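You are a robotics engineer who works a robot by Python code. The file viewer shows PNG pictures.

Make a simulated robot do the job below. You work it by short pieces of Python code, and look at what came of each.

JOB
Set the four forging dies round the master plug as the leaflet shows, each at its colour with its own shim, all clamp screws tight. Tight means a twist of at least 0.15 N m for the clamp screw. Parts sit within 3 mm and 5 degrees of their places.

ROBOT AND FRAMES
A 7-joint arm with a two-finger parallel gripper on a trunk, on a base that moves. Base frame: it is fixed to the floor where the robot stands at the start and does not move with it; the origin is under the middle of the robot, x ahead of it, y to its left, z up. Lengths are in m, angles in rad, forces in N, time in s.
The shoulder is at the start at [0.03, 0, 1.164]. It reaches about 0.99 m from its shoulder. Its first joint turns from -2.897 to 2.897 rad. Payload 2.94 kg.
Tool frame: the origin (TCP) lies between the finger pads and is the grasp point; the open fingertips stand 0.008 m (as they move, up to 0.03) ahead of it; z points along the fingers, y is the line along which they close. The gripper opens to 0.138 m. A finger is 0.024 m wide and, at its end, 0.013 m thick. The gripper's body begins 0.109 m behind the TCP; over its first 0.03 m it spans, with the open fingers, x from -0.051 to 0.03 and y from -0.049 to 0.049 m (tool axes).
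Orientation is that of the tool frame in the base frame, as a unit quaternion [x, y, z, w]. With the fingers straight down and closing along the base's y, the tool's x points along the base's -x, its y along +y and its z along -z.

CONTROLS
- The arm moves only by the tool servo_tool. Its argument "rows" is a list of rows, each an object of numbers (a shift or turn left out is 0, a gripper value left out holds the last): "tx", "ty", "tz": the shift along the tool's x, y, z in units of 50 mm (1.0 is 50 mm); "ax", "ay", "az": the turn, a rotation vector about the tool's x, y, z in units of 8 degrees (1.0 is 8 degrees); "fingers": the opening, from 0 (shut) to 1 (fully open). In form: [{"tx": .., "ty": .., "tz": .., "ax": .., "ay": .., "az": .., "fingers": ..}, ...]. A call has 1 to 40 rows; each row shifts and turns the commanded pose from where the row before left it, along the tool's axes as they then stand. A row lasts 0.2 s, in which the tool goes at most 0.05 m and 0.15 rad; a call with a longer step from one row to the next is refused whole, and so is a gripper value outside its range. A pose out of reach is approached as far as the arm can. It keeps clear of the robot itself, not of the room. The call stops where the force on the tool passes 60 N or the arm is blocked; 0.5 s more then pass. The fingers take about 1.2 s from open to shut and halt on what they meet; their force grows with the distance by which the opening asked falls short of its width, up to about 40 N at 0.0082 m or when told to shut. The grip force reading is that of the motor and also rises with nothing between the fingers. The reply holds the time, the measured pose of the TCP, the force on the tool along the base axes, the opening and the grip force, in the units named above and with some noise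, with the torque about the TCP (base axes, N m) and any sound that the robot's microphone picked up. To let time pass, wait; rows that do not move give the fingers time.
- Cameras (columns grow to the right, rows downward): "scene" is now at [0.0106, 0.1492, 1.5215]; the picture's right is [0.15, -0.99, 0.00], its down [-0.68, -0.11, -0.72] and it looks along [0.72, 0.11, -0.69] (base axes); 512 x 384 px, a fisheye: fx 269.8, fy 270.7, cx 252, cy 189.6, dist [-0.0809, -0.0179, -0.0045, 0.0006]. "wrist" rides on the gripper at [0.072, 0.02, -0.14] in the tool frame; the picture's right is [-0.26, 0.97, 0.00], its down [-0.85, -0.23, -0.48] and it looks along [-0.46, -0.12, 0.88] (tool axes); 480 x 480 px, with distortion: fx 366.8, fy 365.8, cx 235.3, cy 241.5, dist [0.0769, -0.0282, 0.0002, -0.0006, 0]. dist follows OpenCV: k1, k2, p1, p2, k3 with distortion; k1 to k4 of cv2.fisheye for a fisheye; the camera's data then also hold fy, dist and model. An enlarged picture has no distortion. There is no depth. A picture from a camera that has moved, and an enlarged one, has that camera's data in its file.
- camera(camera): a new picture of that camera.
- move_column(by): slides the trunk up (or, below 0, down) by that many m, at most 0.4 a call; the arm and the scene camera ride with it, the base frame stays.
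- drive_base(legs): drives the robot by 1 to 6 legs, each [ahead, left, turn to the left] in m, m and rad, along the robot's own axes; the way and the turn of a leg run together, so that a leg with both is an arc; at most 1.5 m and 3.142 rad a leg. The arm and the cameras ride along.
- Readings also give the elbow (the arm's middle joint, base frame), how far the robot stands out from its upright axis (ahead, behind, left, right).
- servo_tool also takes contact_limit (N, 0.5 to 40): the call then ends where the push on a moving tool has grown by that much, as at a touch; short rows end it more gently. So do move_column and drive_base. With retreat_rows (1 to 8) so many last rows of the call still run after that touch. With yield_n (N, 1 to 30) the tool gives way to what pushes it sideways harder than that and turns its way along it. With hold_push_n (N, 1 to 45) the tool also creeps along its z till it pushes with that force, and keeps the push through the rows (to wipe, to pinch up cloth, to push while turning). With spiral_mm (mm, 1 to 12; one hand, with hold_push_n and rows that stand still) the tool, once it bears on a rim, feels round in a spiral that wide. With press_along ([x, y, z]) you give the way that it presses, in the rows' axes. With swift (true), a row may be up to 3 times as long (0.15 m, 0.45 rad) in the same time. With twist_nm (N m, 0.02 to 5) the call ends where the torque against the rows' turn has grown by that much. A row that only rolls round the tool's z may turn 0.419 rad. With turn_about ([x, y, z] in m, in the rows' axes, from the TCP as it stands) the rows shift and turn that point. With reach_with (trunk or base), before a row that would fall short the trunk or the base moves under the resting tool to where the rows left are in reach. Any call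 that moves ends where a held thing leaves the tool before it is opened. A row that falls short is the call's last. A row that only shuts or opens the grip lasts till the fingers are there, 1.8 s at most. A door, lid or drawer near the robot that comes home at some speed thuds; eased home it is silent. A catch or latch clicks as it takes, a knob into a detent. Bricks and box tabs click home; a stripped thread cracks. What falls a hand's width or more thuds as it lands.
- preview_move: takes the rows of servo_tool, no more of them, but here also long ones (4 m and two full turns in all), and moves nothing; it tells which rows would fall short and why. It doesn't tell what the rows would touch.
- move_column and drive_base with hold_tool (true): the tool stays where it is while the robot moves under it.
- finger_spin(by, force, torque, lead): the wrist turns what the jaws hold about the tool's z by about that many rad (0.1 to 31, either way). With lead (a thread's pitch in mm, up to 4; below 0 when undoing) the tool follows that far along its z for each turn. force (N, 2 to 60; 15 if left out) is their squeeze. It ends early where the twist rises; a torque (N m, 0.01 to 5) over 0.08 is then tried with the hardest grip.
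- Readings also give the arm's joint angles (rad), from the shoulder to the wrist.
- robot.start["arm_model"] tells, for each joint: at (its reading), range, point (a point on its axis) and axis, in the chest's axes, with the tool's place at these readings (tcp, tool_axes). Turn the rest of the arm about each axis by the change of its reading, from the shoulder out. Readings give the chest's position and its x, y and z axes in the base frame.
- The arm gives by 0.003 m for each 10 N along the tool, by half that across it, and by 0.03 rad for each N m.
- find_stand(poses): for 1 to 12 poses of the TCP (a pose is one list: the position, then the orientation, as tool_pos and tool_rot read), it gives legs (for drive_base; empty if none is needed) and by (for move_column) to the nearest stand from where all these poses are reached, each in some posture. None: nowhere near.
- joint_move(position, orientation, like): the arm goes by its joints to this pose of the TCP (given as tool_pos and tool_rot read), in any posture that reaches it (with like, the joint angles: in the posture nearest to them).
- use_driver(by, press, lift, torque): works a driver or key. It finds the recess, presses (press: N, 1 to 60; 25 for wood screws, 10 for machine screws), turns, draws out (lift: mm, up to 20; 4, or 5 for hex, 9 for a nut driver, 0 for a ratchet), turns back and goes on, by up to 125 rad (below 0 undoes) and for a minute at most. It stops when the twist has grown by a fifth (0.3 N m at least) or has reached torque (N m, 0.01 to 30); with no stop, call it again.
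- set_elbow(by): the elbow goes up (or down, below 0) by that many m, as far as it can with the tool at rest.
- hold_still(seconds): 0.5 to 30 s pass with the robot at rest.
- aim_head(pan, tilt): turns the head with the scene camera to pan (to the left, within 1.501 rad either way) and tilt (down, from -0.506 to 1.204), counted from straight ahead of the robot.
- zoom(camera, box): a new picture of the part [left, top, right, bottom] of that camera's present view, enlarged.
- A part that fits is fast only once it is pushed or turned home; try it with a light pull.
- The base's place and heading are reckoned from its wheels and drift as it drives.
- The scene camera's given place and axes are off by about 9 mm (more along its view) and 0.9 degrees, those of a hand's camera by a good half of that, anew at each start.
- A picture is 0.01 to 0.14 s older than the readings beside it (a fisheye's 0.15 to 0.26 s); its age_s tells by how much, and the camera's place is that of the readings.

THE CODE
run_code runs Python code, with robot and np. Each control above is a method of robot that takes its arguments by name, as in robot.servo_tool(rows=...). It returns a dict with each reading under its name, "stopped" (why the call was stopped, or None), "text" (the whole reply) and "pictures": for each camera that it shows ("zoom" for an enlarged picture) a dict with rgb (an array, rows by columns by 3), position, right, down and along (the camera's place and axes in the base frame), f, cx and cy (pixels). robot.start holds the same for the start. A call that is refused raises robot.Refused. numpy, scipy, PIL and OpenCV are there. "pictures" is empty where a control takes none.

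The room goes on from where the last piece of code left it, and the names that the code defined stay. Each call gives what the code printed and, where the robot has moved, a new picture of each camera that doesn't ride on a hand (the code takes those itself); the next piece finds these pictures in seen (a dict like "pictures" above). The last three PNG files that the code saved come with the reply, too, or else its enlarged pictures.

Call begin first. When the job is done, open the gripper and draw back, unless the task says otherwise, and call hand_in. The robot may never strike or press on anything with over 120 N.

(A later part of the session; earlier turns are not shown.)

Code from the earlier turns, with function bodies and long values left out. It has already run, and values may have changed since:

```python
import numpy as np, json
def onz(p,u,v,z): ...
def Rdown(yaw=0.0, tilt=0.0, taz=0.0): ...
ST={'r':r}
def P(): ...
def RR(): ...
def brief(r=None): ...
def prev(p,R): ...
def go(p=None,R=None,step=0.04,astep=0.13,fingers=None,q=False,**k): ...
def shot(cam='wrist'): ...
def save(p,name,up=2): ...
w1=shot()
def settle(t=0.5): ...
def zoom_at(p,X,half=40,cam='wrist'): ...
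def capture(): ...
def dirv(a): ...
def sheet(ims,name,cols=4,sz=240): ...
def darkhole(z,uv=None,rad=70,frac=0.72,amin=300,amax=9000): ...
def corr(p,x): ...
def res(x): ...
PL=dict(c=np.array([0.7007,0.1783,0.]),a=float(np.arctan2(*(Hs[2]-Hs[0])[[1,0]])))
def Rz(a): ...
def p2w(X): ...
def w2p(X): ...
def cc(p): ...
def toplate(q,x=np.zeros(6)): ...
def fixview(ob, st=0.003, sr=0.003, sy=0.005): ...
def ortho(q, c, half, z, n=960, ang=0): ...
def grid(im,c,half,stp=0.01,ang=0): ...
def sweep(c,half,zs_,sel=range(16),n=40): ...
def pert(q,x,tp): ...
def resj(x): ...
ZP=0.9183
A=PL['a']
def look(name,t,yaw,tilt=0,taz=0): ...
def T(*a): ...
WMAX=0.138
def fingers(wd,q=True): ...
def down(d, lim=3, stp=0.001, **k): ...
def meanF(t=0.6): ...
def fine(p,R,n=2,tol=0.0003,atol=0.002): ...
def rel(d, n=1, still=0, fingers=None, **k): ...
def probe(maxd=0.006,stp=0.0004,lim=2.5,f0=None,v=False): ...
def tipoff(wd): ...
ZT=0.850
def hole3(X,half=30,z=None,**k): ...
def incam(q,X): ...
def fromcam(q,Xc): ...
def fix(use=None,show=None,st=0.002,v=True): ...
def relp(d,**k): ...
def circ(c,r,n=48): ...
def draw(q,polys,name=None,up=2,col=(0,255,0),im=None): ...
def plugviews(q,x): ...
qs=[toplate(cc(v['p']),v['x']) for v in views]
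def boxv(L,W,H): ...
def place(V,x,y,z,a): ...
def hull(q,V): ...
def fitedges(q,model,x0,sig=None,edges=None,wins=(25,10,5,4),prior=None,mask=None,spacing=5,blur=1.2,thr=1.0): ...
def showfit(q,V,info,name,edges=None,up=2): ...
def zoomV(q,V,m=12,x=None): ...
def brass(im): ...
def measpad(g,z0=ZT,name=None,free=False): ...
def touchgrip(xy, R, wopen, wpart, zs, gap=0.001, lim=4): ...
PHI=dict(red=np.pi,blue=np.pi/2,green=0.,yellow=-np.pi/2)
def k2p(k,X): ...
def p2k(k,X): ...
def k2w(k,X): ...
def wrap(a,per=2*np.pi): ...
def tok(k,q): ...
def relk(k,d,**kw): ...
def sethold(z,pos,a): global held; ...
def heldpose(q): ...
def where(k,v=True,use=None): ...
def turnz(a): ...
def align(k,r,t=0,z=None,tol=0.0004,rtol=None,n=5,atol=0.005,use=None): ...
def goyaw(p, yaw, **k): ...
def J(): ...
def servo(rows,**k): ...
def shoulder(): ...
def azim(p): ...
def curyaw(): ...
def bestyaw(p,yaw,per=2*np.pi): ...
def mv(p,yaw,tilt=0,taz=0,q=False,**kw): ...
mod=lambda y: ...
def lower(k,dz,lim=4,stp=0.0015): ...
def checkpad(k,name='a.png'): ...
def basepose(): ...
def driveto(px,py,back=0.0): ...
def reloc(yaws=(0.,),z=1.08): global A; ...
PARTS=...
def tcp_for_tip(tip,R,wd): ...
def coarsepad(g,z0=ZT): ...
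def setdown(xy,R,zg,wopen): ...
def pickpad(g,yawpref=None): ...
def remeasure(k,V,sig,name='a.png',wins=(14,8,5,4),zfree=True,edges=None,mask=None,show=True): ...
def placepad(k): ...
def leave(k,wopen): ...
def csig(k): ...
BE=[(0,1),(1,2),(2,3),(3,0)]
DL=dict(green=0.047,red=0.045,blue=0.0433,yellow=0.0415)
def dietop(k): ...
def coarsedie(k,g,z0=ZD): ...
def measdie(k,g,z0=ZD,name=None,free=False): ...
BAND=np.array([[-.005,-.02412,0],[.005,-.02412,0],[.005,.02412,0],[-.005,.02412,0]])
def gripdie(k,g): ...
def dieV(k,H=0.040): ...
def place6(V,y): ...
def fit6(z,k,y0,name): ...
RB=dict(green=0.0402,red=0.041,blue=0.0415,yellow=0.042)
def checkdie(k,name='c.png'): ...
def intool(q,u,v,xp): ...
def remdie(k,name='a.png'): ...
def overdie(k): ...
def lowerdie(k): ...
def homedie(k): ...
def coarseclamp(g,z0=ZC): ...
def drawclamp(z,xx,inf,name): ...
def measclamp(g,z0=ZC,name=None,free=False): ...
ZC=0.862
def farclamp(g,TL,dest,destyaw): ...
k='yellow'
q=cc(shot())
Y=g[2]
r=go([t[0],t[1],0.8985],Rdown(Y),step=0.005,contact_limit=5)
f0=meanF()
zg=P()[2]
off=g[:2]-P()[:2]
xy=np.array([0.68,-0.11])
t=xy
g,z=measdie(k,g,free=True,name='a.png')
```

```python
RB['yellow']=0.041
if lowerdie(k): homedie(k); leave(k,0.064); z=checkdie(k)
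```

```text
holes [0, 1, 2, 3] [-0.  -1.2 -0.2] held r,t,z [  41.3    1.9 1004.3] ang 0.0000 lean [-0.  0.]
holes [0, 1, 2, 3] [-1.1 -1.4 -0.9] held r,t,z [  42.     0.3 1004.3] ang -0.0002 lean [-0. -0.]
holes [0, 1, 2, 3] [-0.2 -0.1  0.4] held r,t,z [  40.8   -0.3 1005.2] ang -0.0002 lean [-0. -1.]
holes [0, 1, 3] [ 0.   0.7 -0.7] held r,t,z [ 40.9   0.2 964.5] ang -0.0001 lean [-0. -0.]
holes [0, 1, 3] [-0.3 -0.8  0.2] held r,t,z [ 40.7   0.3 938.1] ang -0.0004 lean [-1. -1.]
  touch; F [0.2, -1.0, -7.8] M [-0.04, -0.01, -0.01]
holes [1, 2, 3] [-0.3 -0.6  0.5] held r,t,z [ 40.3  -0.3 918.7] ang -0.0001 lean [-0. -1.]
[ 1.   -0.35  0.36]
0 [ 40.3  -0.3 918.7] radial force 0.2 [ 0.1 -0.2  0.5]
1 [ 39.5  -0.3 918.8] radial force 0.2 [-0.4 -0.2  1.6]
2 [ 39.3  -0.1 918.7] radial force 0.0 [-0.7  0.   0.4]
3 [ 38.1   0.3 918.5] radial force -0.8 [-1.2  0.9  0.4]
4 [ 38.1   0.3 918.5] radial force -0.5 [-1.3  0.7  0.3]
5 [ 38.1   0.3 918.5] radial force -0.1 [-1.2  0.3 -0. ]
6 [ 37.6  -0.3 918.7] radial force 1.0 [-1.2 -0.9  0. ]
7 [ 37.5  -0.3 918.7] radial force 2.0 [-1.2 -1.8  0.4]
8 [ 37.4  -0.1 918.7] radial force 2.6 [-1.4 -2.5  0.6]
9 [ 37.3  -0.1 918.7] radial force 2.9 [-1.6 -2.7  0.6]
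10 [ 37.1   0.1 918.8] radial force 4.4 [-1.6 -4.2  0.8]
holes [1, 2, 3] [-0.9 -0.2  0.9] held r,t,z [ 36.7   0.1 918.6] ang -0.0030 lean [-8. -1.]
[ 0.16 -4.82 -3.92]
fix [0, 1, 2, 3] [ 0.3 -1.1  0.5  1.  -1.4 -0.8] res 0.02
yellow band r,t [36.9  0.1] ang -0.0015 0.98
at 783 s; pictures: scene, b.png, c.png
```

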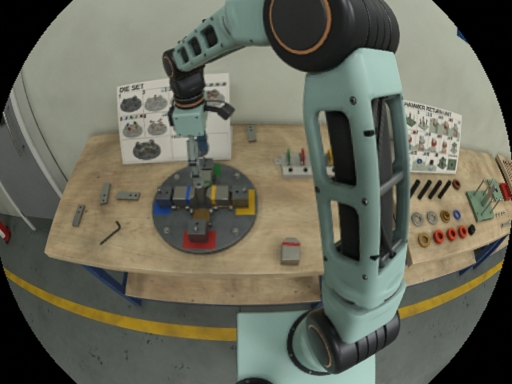

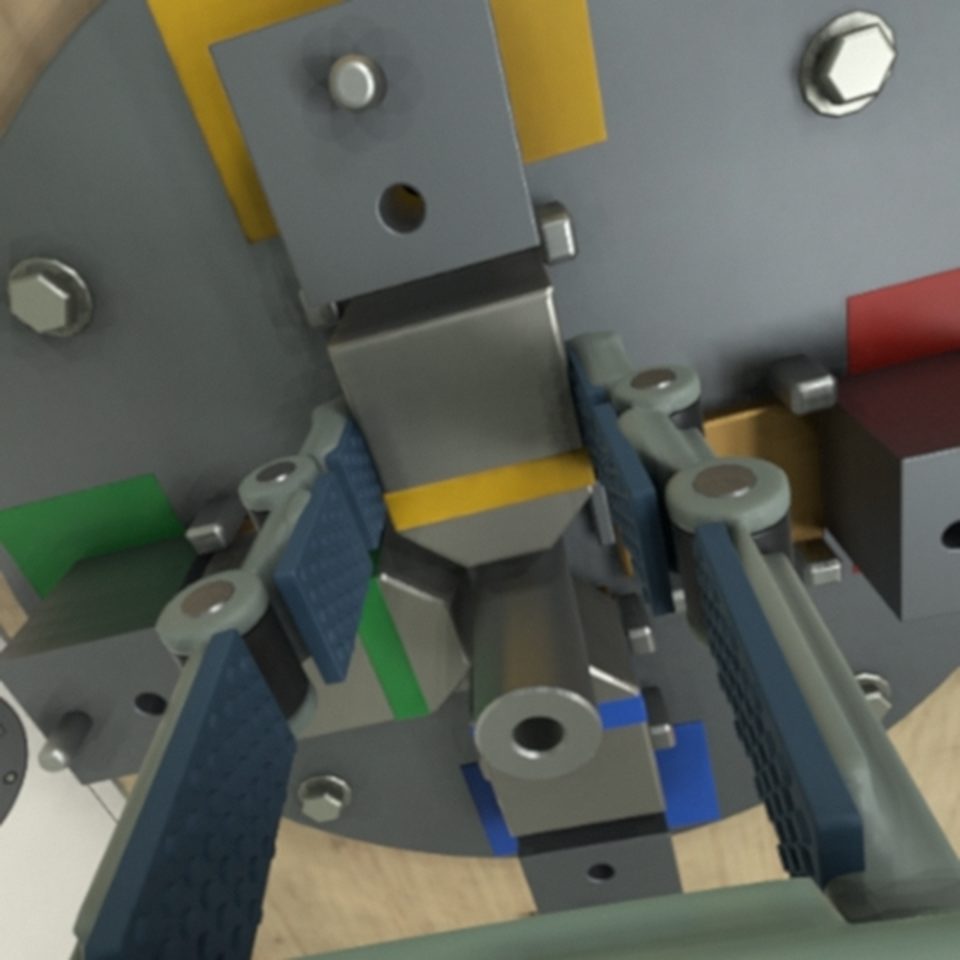

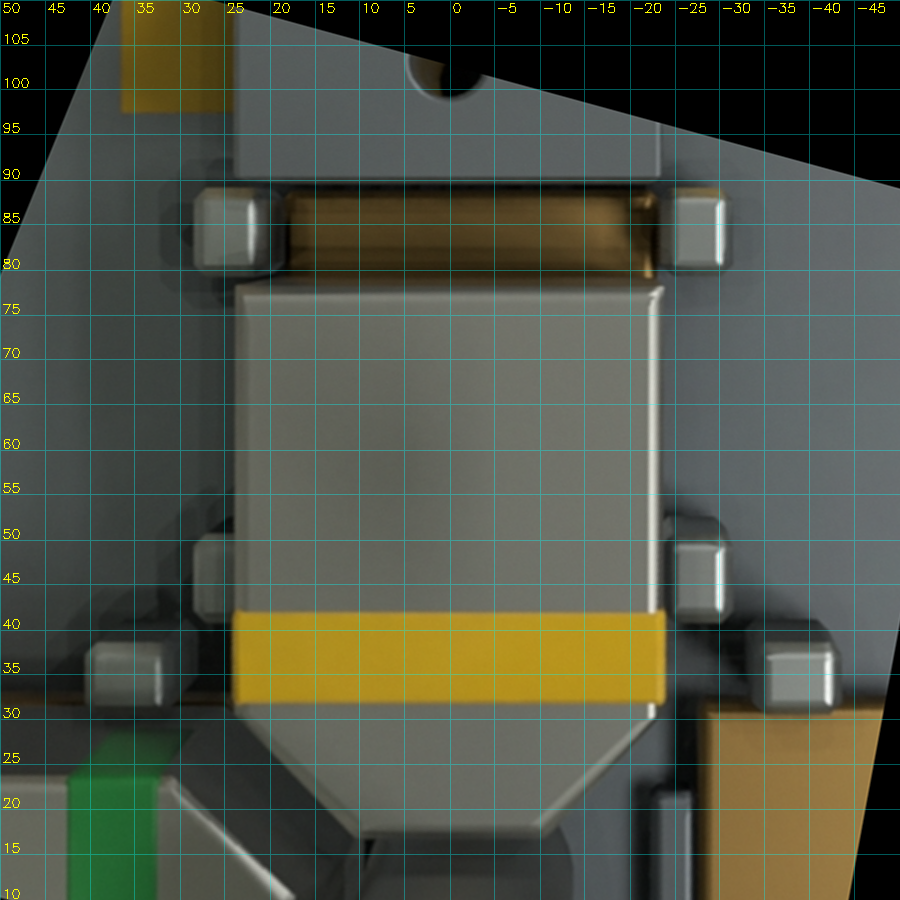

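```python
Y=0.0; TL=0.4; R=Rdown(Y,TL,Y)
mv([0.78,-0.03,1.06],Y,TL/2,Y,q=True); mv(tcp_for_tip([0.98,-0.005,0.93],R,0.055),Y,TL,Y,fingers=0.055/WMAX,step=0.02); settle()
g=coarseclamp([1.012,-0.003,0.0]); g,z=measclamp(g,z0=ZC,free=True,name='a.png'); save(shot(),'b.png'); print(w2p([g[0],g[1],0]))
```

```text
t 788.9 p [0.9681, -0.0021, 0.958] yaw 0.004 z [ 0.388  0.001 -0.922] F [0.0, -0.5, -0.5] M [0.04, -0.03, 0.0] open 0.0552 g 0.1 stop None
   J [-0.22, 0.913, -0.056, 1.196, 0.019, 0.637, 0.07] elbow [0.5446, -0.0189, 1.3604]
coarse 1012.9 -0.6 88.6 30.2 3.131
clamp [ 1.0113 -0.0003 -0.011   0.8627] 337 1.0
[ 0.3293 -0.1485  0.    ]
at 789 s; pictures: scene, a.png, b.png
```

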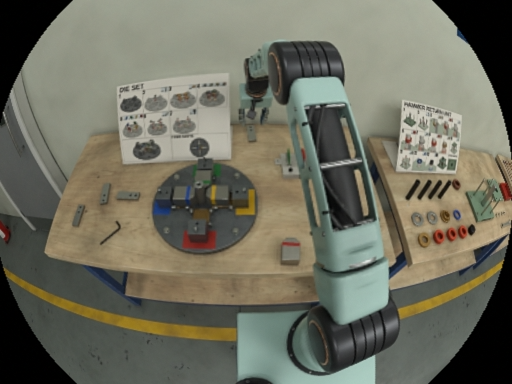

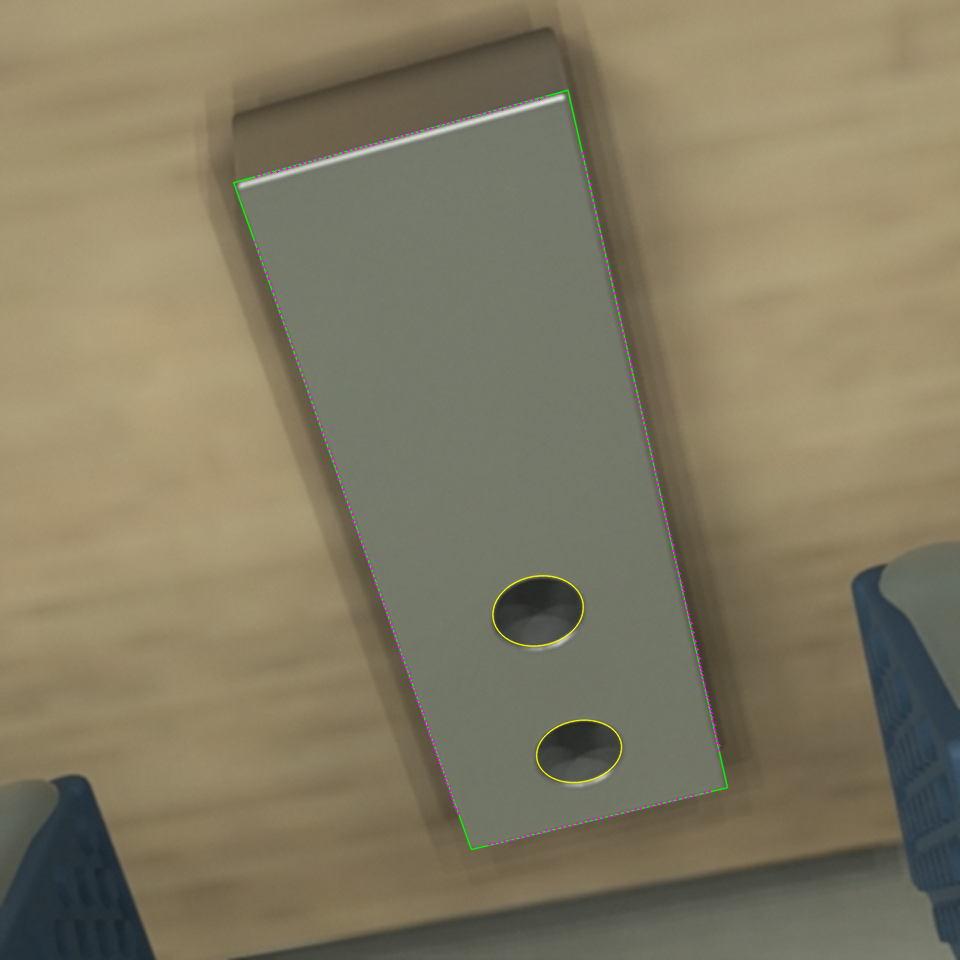

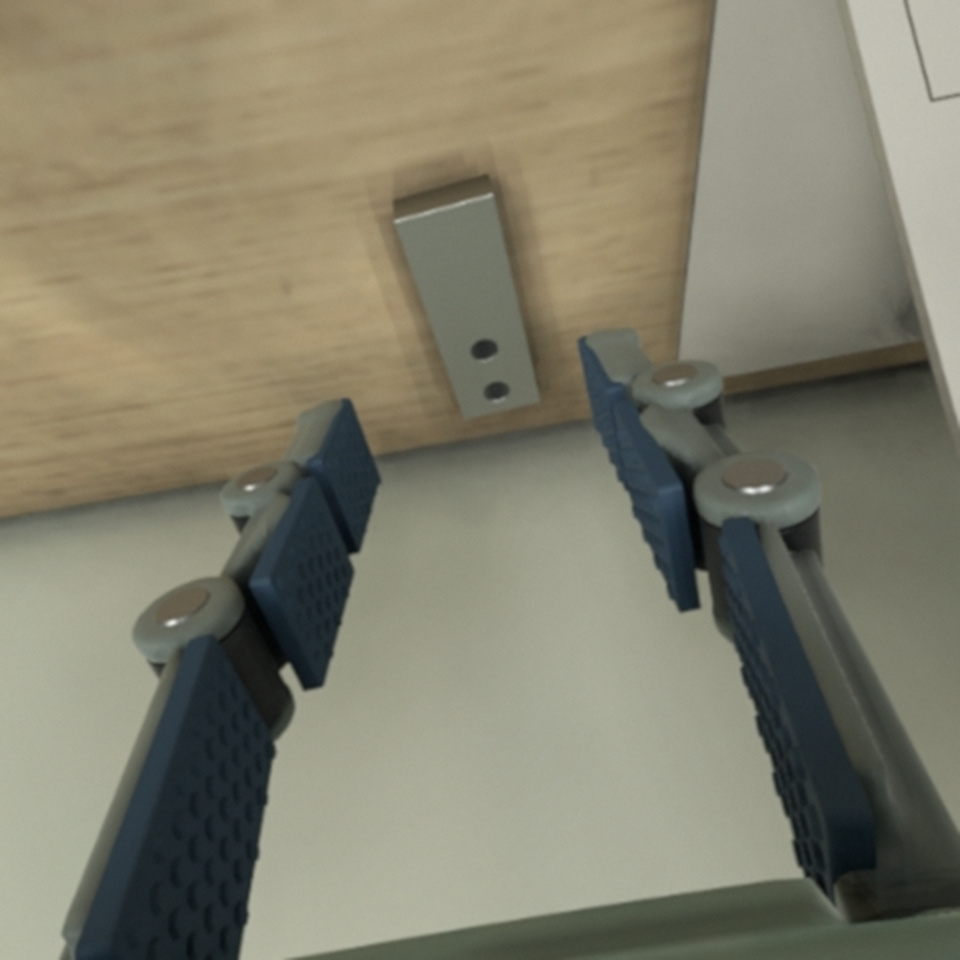

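```python
zg,off=farclamp(g,0.4,None,None)
go(P()+[-0.14,-0.03,0.03],RR(),q=True)
Y=A-1.1; xy=np.array([0.685,-0.135]); mv([xy[0],xy[1],0.99],Y,0.4,Y)
setdown(xy,Rdown(Y,0.4,Y),zg,0.05); settle()
g=np.array([*(xy+Rz(Y)[:2,:2]@off),Y]); g=coarseclamp(g); g,z=measclamp(g,z0=ZC,free=True,name='b.png'); PARTS['c4']=(w2p([g[0],g[1],0])[:2],g[2]-A)
mv([0.69,-0.10,1.06],A)
```

```text
clamp [ 1.0114 -0.0003 -0.0111  0.8627] 335 1.0
t 792.4 p [1.0028, -0.0001, 0.9056] yaw -0.006 z [ 0.388 -0.003 -0.922] F [-0.3, -0.1, 0.0] M [-0.01, -0.01, -0.03] open 0.046 g 0.0 stop None
clamp [ 1.0115 -0.0003 -0.0099  0.8622] 349 1.0
t 798.0 p [1.0036, -0.0016, 0.8822] yaw -0.016 z [ 0.388 -0.007 -0.922] F [0.4, -0.7, 1.3] M [-0.05, 0.01, 0.03] open 0.046 g 0.1 stop stopped in row 10: the force on the tool changed by as much as was asked; the commanded pose now lies on the row's line, as far along as the tool got
touch at -0.00018818326112368666
t 800.5 p [1.0035, -0.002, 0.8823] yaw -0.017 z [ 0.388 -0.009 -0.922] F [-0.5, -0.3, 0.2] M [-0.03, -0.06, -0.01] open 0.0299 g 39.6 stop None
t 802.8 p [1.0035, -0.0013, 0.9675] yaw -0.007 z [ 0.394 -0.005 -0.919] F [0.8, -0.8, -2.8] M [0.01, 0.05, -0.02] open 0.0299 g 39.6 stop None
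t 806.5 p [0.6829, -0.1327, 0.9892] yaw -1.211 z [ 0.135 -0.365 -0.921] F [-0.1, 0.8, -1.8] M [-0.01, 0.01, 0.01] open 0.0299 g 39.8 stop None
   J [-0.843, 0.492, -0.819, 2.094, -0.042, 0.553, 1.248] elbow [0.3972, 0.0576, 1.4726]
t 812.5 p [0.684, -0.1342, 0.8824] yaw -1.202 z [ 0.146 -0.362 -0.921] F [0.1, -0.1, -2.7] M [0.02, -0.01, 0.0] open 0.0299 g 39.7 stop stopped in row 10: the force on the tool changed by as much as was asked; the commanded pose now lies on the row's line, as far along as the tool got
coarse 687.5 -142.3 88.5 31.2 1.94
clamp [ 0.6875 -0.1412 -1.2048  0.8627] 333 0.88
t 817.7 p [0.6902, -0.0995, 1.0604] yaw -0.100 z [ 0.002 -0.002 -1.   ] F [-0.8, 0.2, 0.0] M [0.01, 0.03, 0.04] open 0.0494 g 0.1 stop None
   J [-0.279, 0.323, -0.333, 1.848, 0.126, 0.988, -0.115] elbow [0.3852, -0.0385, 1.4956]
at 818 s; pictures: scene, a.png, b.png
```

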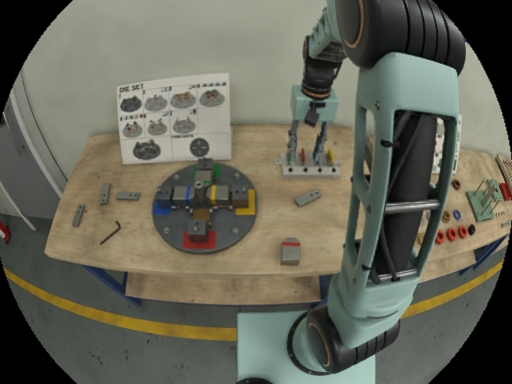

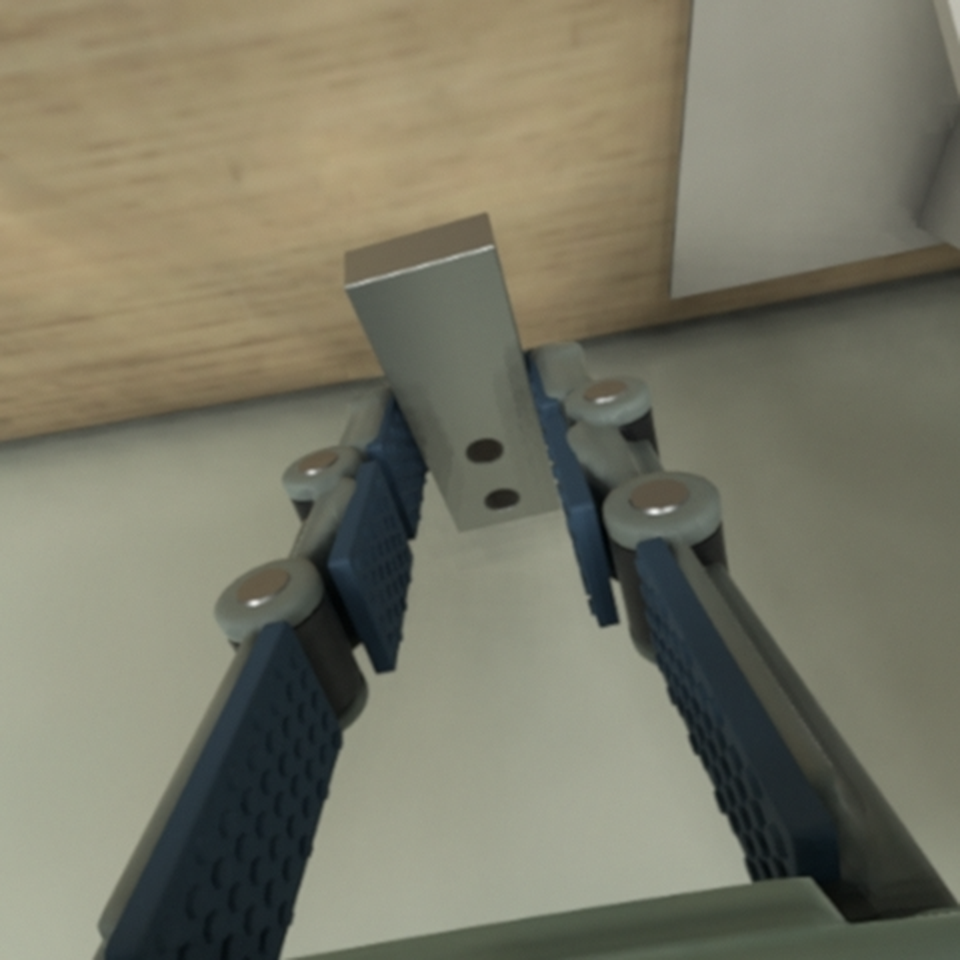

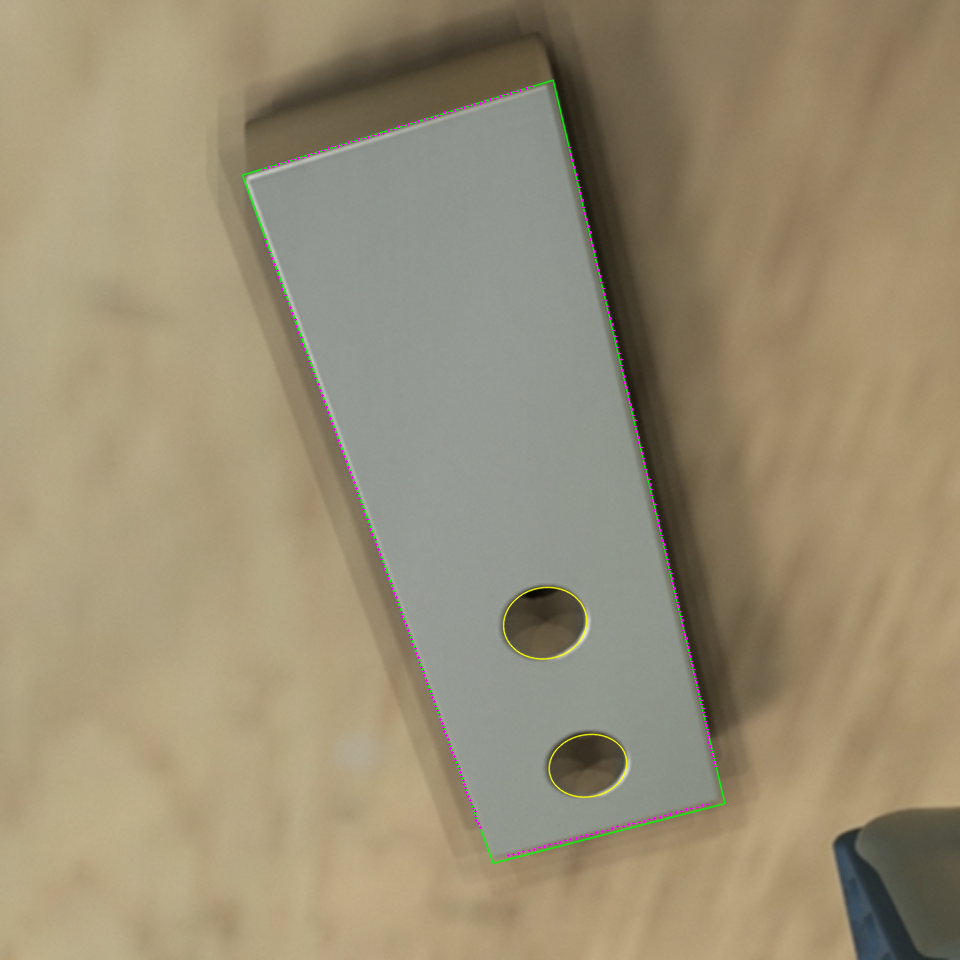

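```python
driveto(-0.58,-0.275); reloc((0.3,))
k='red'; g=np.array([0.517,-0.048,A+np.pi])
mv([0.505,-0.047,1.05],A,fingers=0.08/WMAX); mv([0.505,-0.047,0.97],A,step=0.02); settle()
g=coarsedie(k,g); g,z=measdie(k,g,free=True,name='a.png'); save(shot(),'b.png')
```

```text
t 819.3 p [0.5757, -0.0857, 1.0613] yaw -0.102 z [ 0.002 -0.    -1.   ] F [1.2, 0.7, 0.4] M [0.02, -0.02, -0.01] open 0.0494 g 0.0 stop None
base in plate frame [-0.5772 -0.2804  0.    ] -0.005072178297245225
fix [0, 1, 2, 3] [ 0.1 -0.3  0.8 -0.1 -1.1 -3.7] res 0.05
[[ 0.699   0.1826 -0.1012 -0.0009]]
t 824.7 p [0.5064, -0.0495, 1.0515] yaw -0.098 z [-0.002  0.    -1.   ] F [0.4, 0.1, 0.1] M [0.0, 0.0, 0.01] open 0.0794 g 0.1 stop None
   J [-0.344, 0.157, -0.29, 2.093, 0.059, 0.897, 0.012] elbow [0.2158, -0.0232, 1.5158]
t 826.2 p [0.505, -0.045, 0.9684] yaw -0.108 z [-0.002  0.    -1.   ] F [0.4, 0.5, 0.2] M [0.01, 0.03, -0.02] open 0.0794 g 0.1 stop None
   J [-0.356, 0.319, -0.304, 2.183, 0.155, 0.661, -0.056] elbow [0.2686, -0.0127, 1.4951]
coarse 521.3 -49.7 46.9 8.6 2.942
die [ 0.5224 -0.05    2.94    0.8873  0.9976] 221 1.0
at 827 s; pictures: scene, a.png, b.png
```

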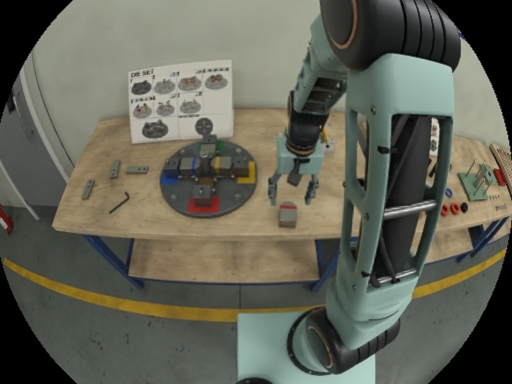

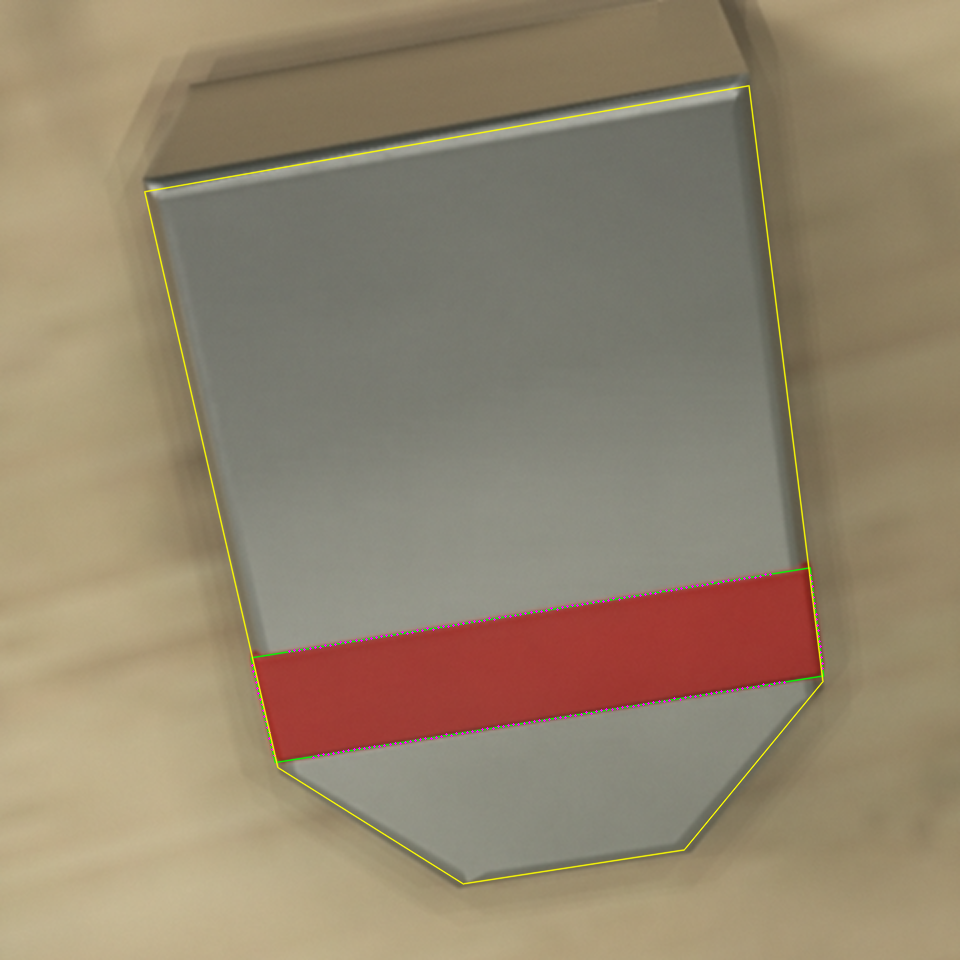

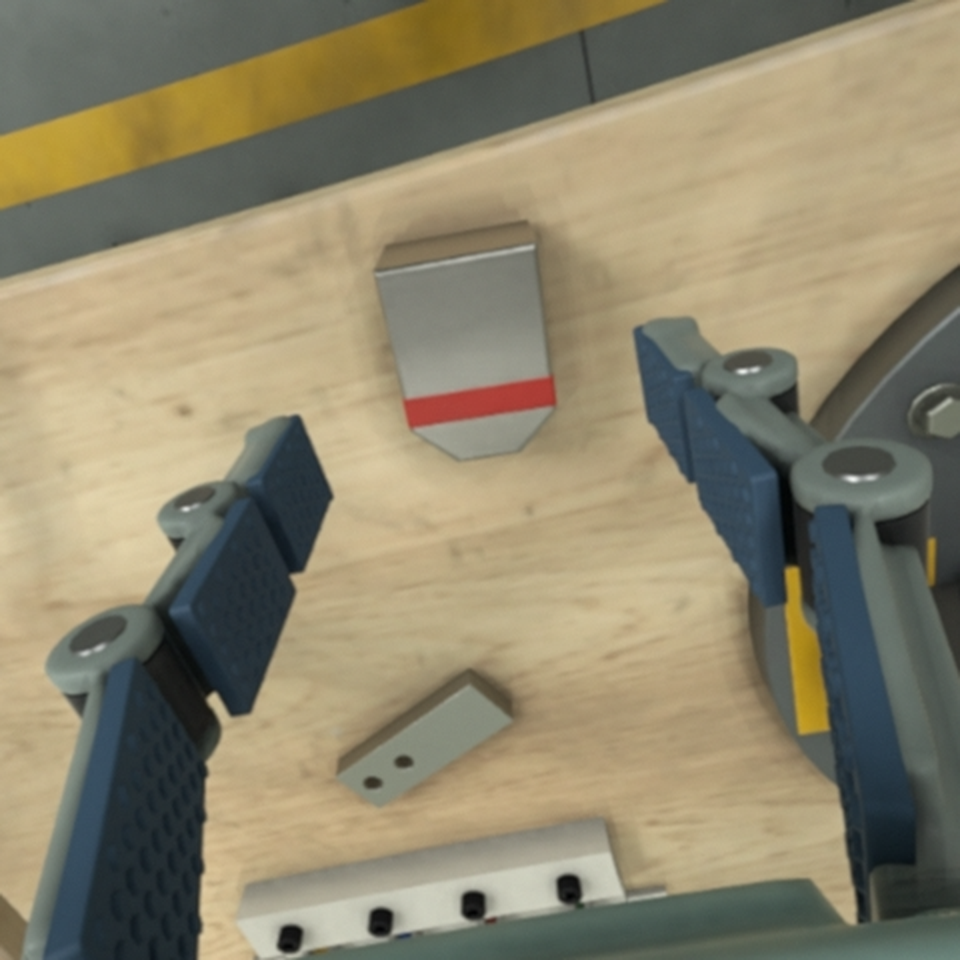

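```python
DL['red']=0.0455
gripdie(k,g); overdie(k)
```

```text
die [ 0.5224 -0.0483  2.9374  0.8895  0.9835] 224 0.92
t 830.0 p [0.5097, -0.0453, 0.8983] yaw -0.202 z [-0.01   0.003 -1.   ] F [0.0, 0.2, 0.9] M [0.0, 0.0, 0.0] open 0.0657 g 0.2 stop None
t 833.7 p [0.508, -0.0453, 0.8987] yaw -0.202 z [ 0.  0. -1.] F [-2.1, -0.3, 2.9] M [-0.09, -0.25, 0.03] open 0.0478 g 39.6 stop None
die [ 0.5243 -0.0477  2.9383  0.8874  0.9957] 229 1.0
tool-band [0.0165 0.0009 0.0113]
weight [ 0.18 -0.05 -9.79]
t 837.4 p [0.5082, -0.0462, 1.0497] yaw -0.210 z [-0.002 -0.002 -1.   ] F [0.9, 0.4, -9.0] M [-0.03, 0.0, -0.02] open 0.0476 g 38.7 stop None
t 840.3 p [0.6462, 0.1899, 1.0502] yaw -0.098 z [ 0.008  0.002 -1.   ] F [0.3, -0.2, -10.2] M [0.0, 0.02, -0.03] open 0.0476 g 38.4 stop None
   J [-0.658, 0.616, -0.209, 1.403, 0.131, 1.127, 0.419] elbow [0.3284, 0.0797, 1.4378]
t 841.2 p [0.6434, 0.1859, 1.0157] yaw -0.106 z [-0.004  0.002 -1.   ] F [-0.4, 0.2, -9.0] M [0.0, -0.02, 0.01] open 0.0476 g 39.5 stop None
   J [-0.646, 0.654, -0.201, 1.447, 0.143, 1.056, 0.412] elbow [0.3385, 0.0839, 1.4332]
holes [0, 1, 2] [-0.7  0.5  0.2] held r,t,z [  41.     1.6 1003.2] ang -0.0036 lean [-4. -1.]
6dof [  41.6    1.4 1004.4] [ 0.0009 -0.0047 -0.0004] 441 0.76
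at 842 s; pictures: scene, a.png, b.png
```

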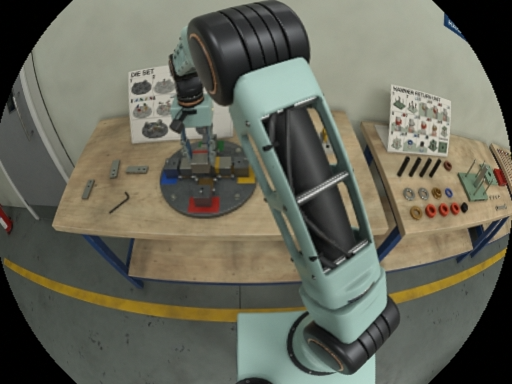

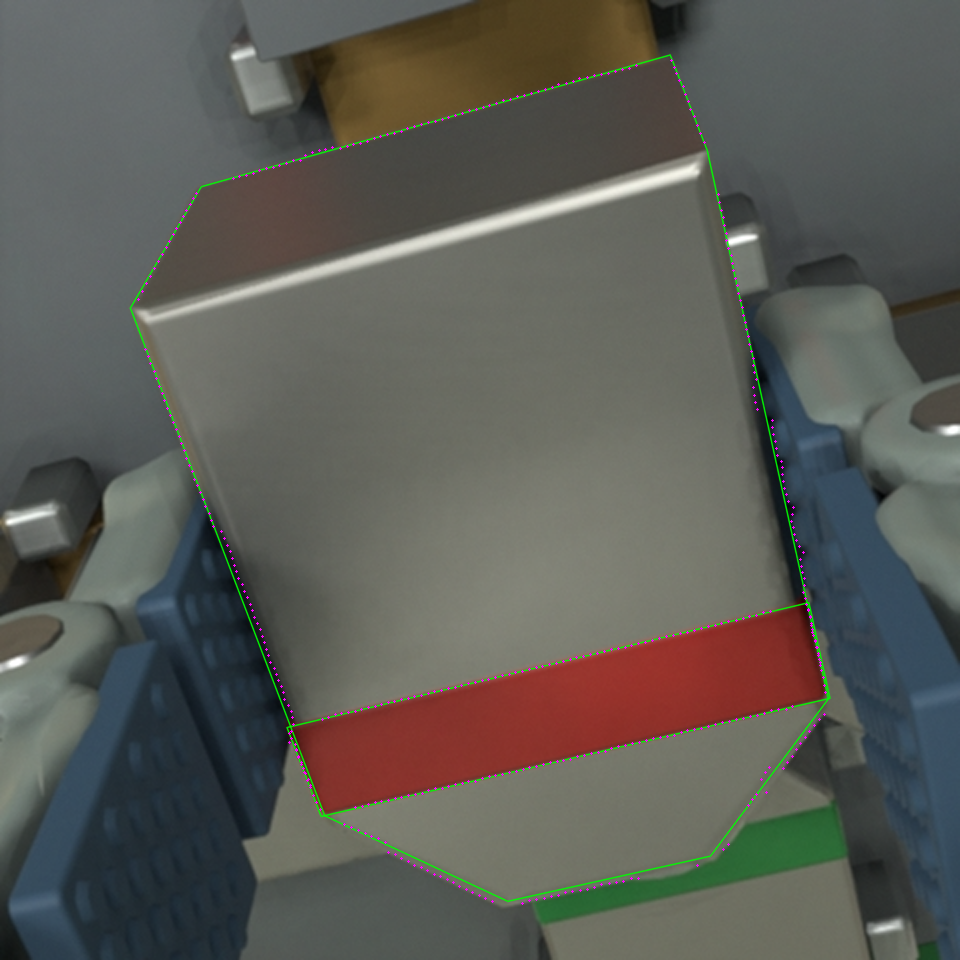

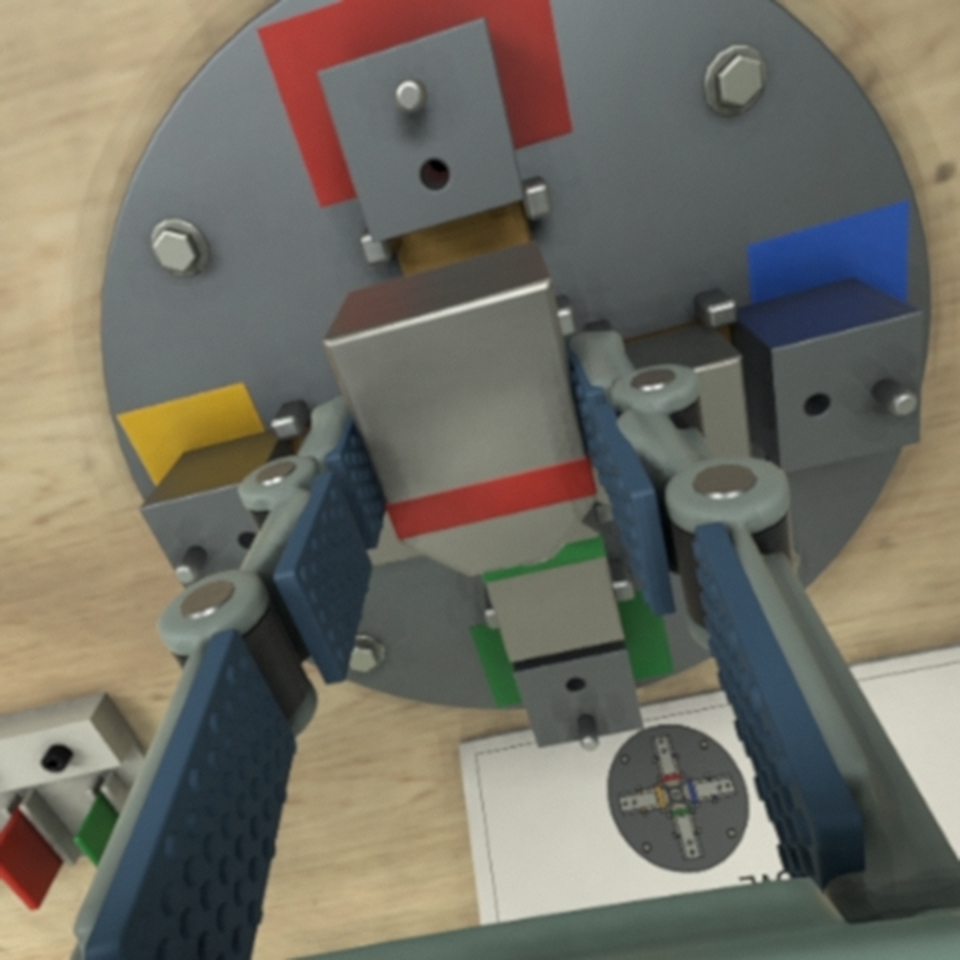

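```python
RB['red']=0.0405
def homedie(k):
    f0=meanF(); er=dirv(PL['a']+PHI[k])
    for i in range(16):
        r=relk(k,[-0.0005,0,0],still=3); f=np.array(r['mean force'])-f0
        c,a,q,x,u=where(k,v=False); print(i,(c*1000).round(1),'radial force %.1f'%(f@er),f.round(1))
        if (f@er>2.0 and c[0]<0.039) or f@er>6 or c[0]<0.0371: break
    for i in range(8):
        f=meanF()
        if f[2]>-5.5: break
        rel([0,0,-0.0005])
    where(k); print(f)
if lowerdie(k): homedie(k); leave(k,0.064); z=checkdie(k)
```

```text
holes [0, 1, 2] [-0.6  0.5  0.1] held r,t,z [  41.6    1.4 1004.5] ang 0.0010 lean [ 0. -0.]
holes [0, 1, 2, 3] [-0.6 -1.1 -0.1] held r,t,z [  40.1   -0.2 1004.7] ang 0.0012 lean [0. 1.]
holes [0, 1, 2] [-0.9  0.  -0. ] held r,t,z [ 41.1  -0.1 965.8] ang 0.0012 lean [-0.  1.]
holes [0, 1, 2] [-0.   0.2  0.6] held r,t,z [ 41.3   0.1 935.7] ang 0.0012 lean [0. 1.]
holes [0, 1, 2] [-0.   0.8  0.8] held r,t,z [ 39.9  -1.1 936.2] ang 0.0012 lean [1. 1.]
holes [0, 1, 2] [-1.5  0.7  0.4] held r,t,z [ 39.4  -0.3 935.8] ang 0.0012 lean [1. 1.]
  touch; F [-0.4, -0.6, -7.7] M [0.02, -0.04, -0.05]
holes [0] [ 0.1  0.4 -0. ] held r,t,z [ 39.1   0.6 916.6] ang -0.0016 lean [-0.  1.]
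[-0.06 -0.01  1.34]
0 [ 38.7   0.3 916.6] radial force 0.2 [-0.2  0.2 -0.4]
1 [ 38.5  -0.2 917.8] radial force 0.1 [-0.1  0.2 -0.1]
2 [ 37.2   0.5 917.8] radial force -0.1 [ 0.1  0.8 -0.4]
3 [ 36.7   0.3 918.3] radial force -0.5 [ 0.5  0.  -1.5]
holes [0, 2, 3] [-1.2  0.3  1.1] held r,t,z [ 37.5  -0.1 917.7] ang 0.0009 lean [2. 0.]
[-1.04 -0.41 -5.47]
fix [0, 1, 2, 3] [-0.6  0.7  0.5 -0.5 -0.1  3.7] res 0.03
red band r,t [38.2 -0.2] ang -0.0048 1.0
at 873 s; pictures: scene, b.png, c.png
```

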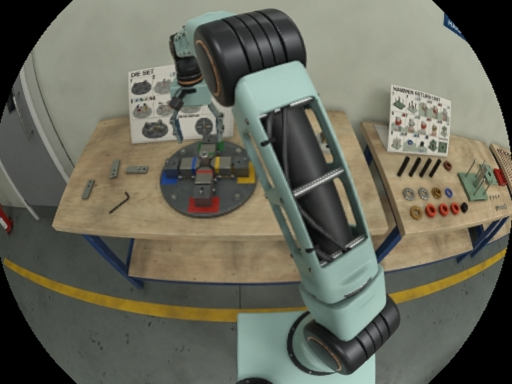

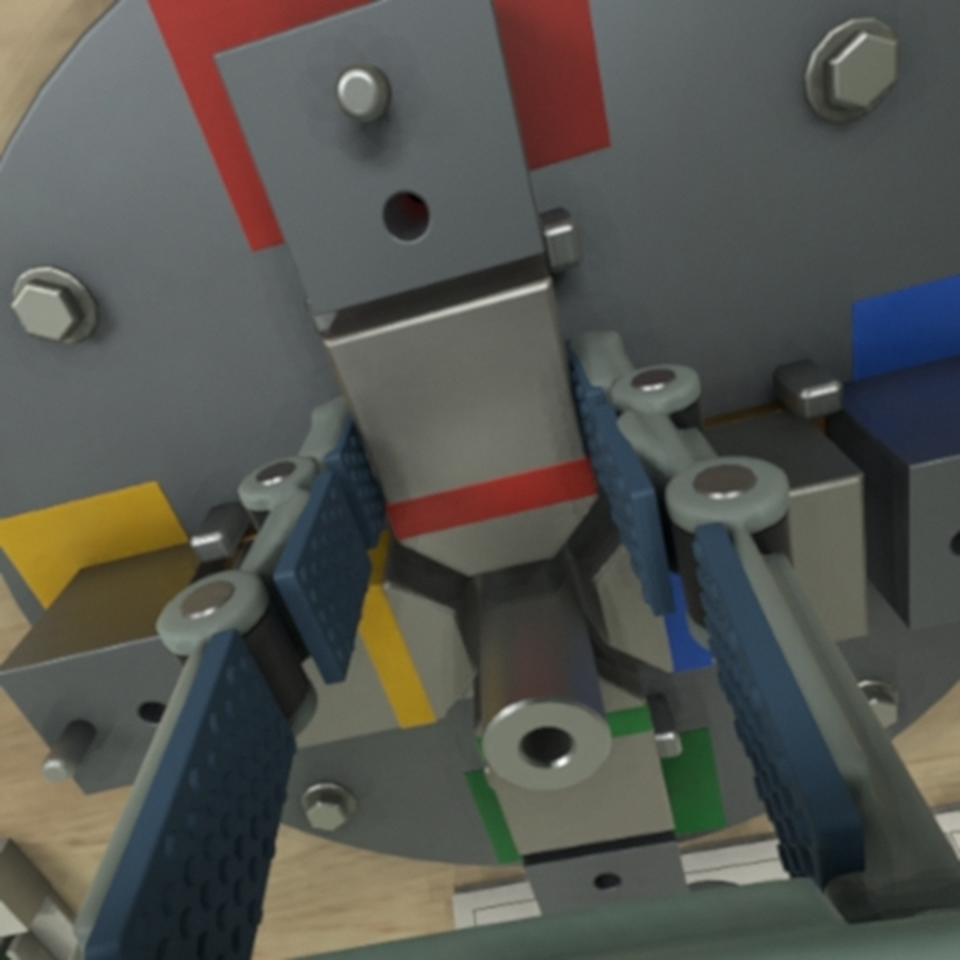

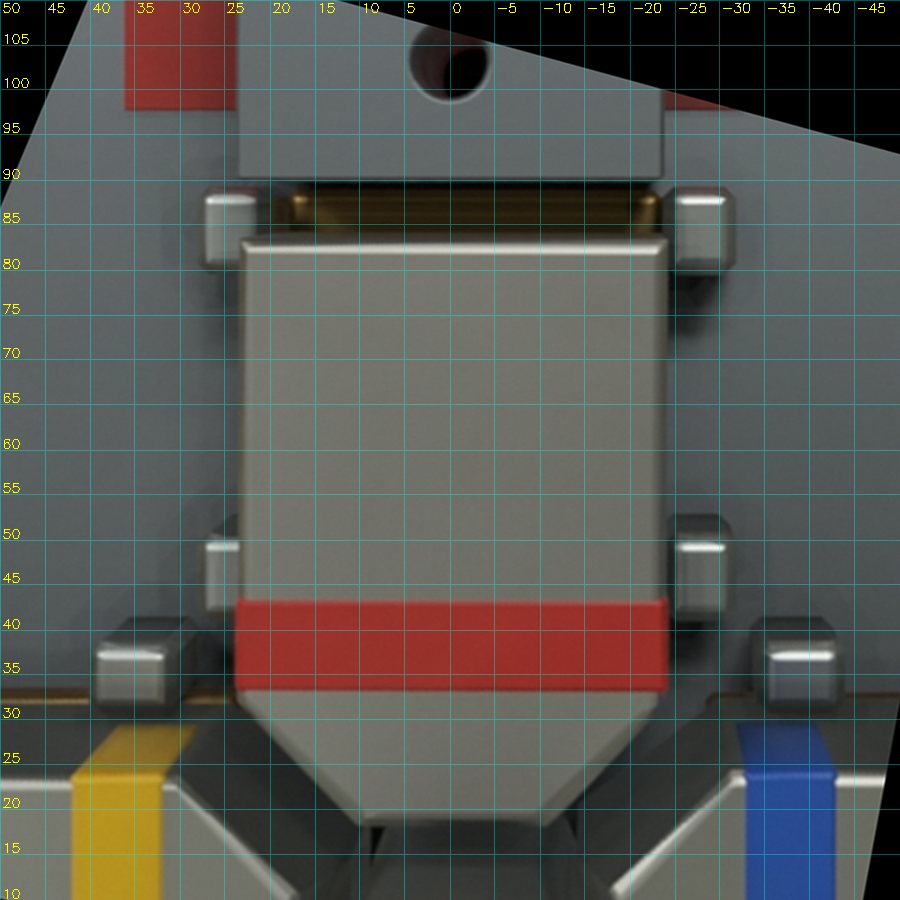

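```python
def bandnow(k):
    q,x,u=fix(v=False); q=tok(k,q); z=tok(k,zoomV(q,place(dietop(k),0.038,0,ZP,0),10,x))
    yy,inf=fitedges(z,lambda y: place(BAND,y[0],y[1],y[3],y[2]),[0.0375,0,0,ZP],sig=csig(k),edges=BE,wins=(14,8,5,4),prior=[0.01,0.01,0.1,1e-6],spacing=3)
    return yy,u
Y=A+PHI[k]+np.pi
mv(k2w(k,[0.052,0,0.98]),Y,fingers=0.064/WMAX,q=True); r=go(k2w(k,[0.052,0,0.929]),Rdown(Y),step=0.005,contact_limit=4); assert not r['stopped']
settle(); f0=meanF(); fingers(0.051); fingers(0.044); settle(); brief(); print(bandnow(k)); er=dirv(PL['a']+PHI[k])
for i in range(14):
    r=relk(k,[-0.0004,0,0],still=3); f=np.array(r['mean force'])-f0; yy,u=bandnow(k); print(i,(yy[:2]*1000).round(1),u,'radial %.1f'%(f@er),f.round(1))
    if yy[0]<0.0372 or f@er>8: break
leave(k,0.064); z=checkdie(k)
for kk in PHI: yy,u=bandnow(kk); print(kk,(yy[:2]*1000).round(1),round(yy[2],4),u)
```

```text
t 876.1 p [0.6464, 0.1856, 0.9287] yaw -0.098 z [-0.002 -0.002 -1.   ] F [0.0, 0.5, 0.8] M [0.0, -0.02, -0.04] open 0.0641 g 0.0 stop None
t 879.0 p [0.646, 0.1857, 0.9294] yaw -0.098 z [-0.002  0.002 -1.   ] F [1.4, 2.3, 0.2] M [0.05, 0.01, 0.0] open 0.0479 g 15.5 stop None
(array([0.038 , 0.0003, 0.0032, 0.9183]), [0, 2, 3])
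0 [37.9  0.4] [0, 2, 3] radial 1.3 [-1.   2.7  0.6]
1 [37.5  0.5] [0, 2, 3] radial 3.0 [-2.8  1.6  0.8]
2 [37.4  0.6] [0, 2, 3] radial 2.9 [-2.7  1.3  1. ]
3 [37.3  0.6] [0, 2, 3] radial 2.4 [-2.3  1.2  0.9]
4 [37.2  0.6] [0, 2, 3] radial 2.4 [-2.1  2.5  0.6]
fix [0, 1, 2, 3] [-0.7  1.3  0.2 -2.5  2.6  1.3] res 0.13
red band r,t [37.3  0.4] ang 0.0016 1.0
red [37.3  0.4] 0.0021 [0, 1, 2, 3]
blue [37.9 -0.2] -0.0014 [0, 1, 2, 3]
green [37.8  0.2] -0.0024 [0, 1, 2, 3]
yellow [37.  0.] -0.0003 [0, 1, 2, 3]
at 889 s; pictures: scene, c.png
```

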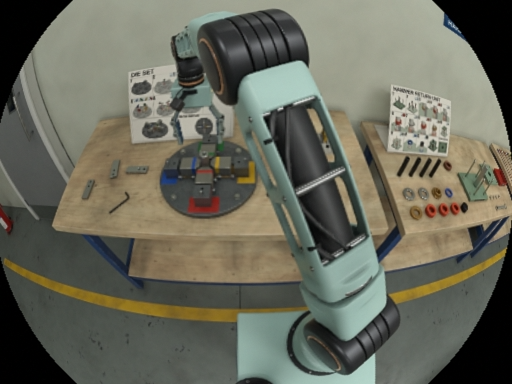

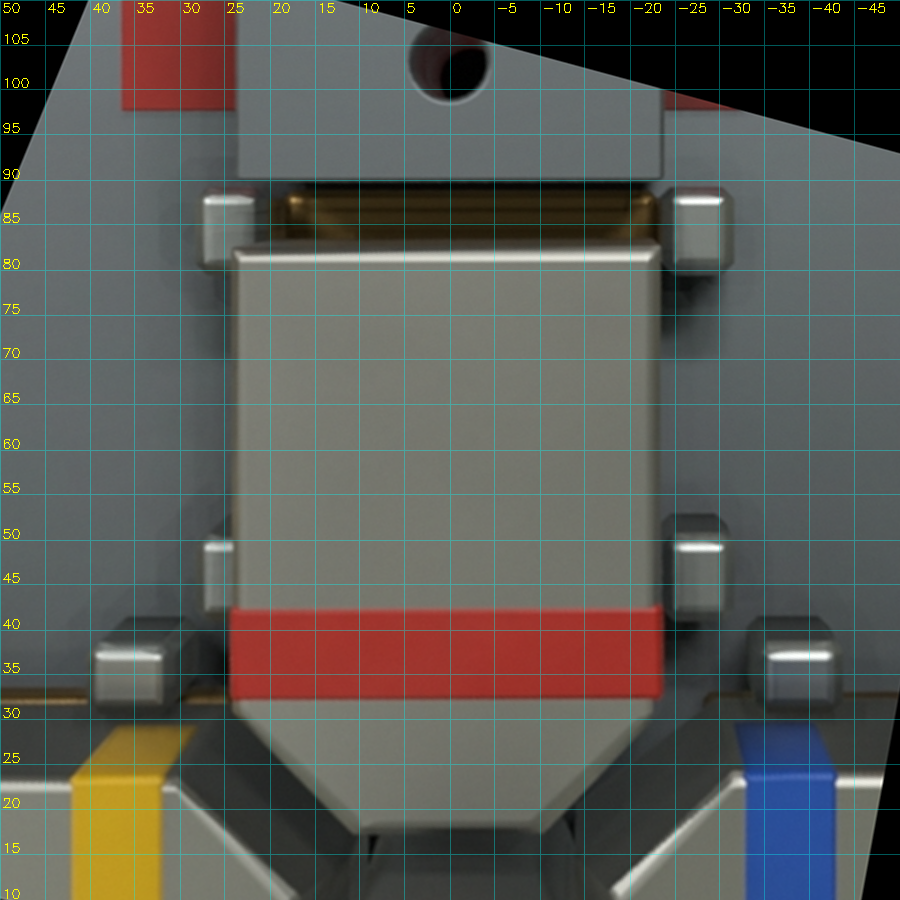

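```python
mv([0.62,0.02,1.08],A); driveto(-0.458,-0.28); reloc((0.3,1.5))
RK={}
for nm,pp,yw in [('front',[0.165,-0.35,1.0],0.0),('side',[0.17,-0.31,1.0],-1.57),('side2',[0.17,-0.39,1.0],1.57)]:
    mv(p2w([pp[0],pp[1],1.04]),A+yw,fingers=1.0,q=True); mv(p2w(pp),A+yw,q=True); settle(); q=cc(shot()); RK[nm]=(toplate(q),[toplate(cc(zoom_at(q,p2w([0.165,y,0.875]),75))) for y in (-0.276,-0.326,-0.376,-0.426)])
sheet([RK[n][0] for n in RK],'a.png',3,600); sheet([z for n in RK for z in RK[n][1]],'b.png',4,480)
```

```text
t 890.6 p [0.6186, 0.0237, 1.08] yaw -0.102 z [ 0.004 -0.    -1.   ] F [0.4, -0.2, 1.2] M [-0.02, 0.01, -0.05] open 0.0997 g 0.1 stop None
   J [-0.394, 0.408, -0.211, 1.651, 0.094, 1.089, 0.15] elbow [0.2887, 0.0067, 1.4803]
t 892.4 p [0.7371, 0.0101, 1.0795] yaw -0.104 z [ 0.004 -0.    -1.   ] F [0.2, 0.6, 1.1] M [0.01, 0.05, 0.02] open 0.0997 g 0.0 stop None
base in plate frame [-0.4623 -0.279   0.    ] -0.008766373087292542
fix [0, 1, 2, 3] [-0.1  0.3 -0.6  0.1 -0.7  0.3] res 0.04
fix [0, 1, 2, 3] [-1.3 -1.5 -0.4  0.7  0.8  0.7] res 0.02
[[ 0.6989  0.1823 -0.1015  0.0005]
 [ 0.7006  0.1833 -0.1022  0.0004]]
at 914 s; pictures: scene, a.png, b.png
```

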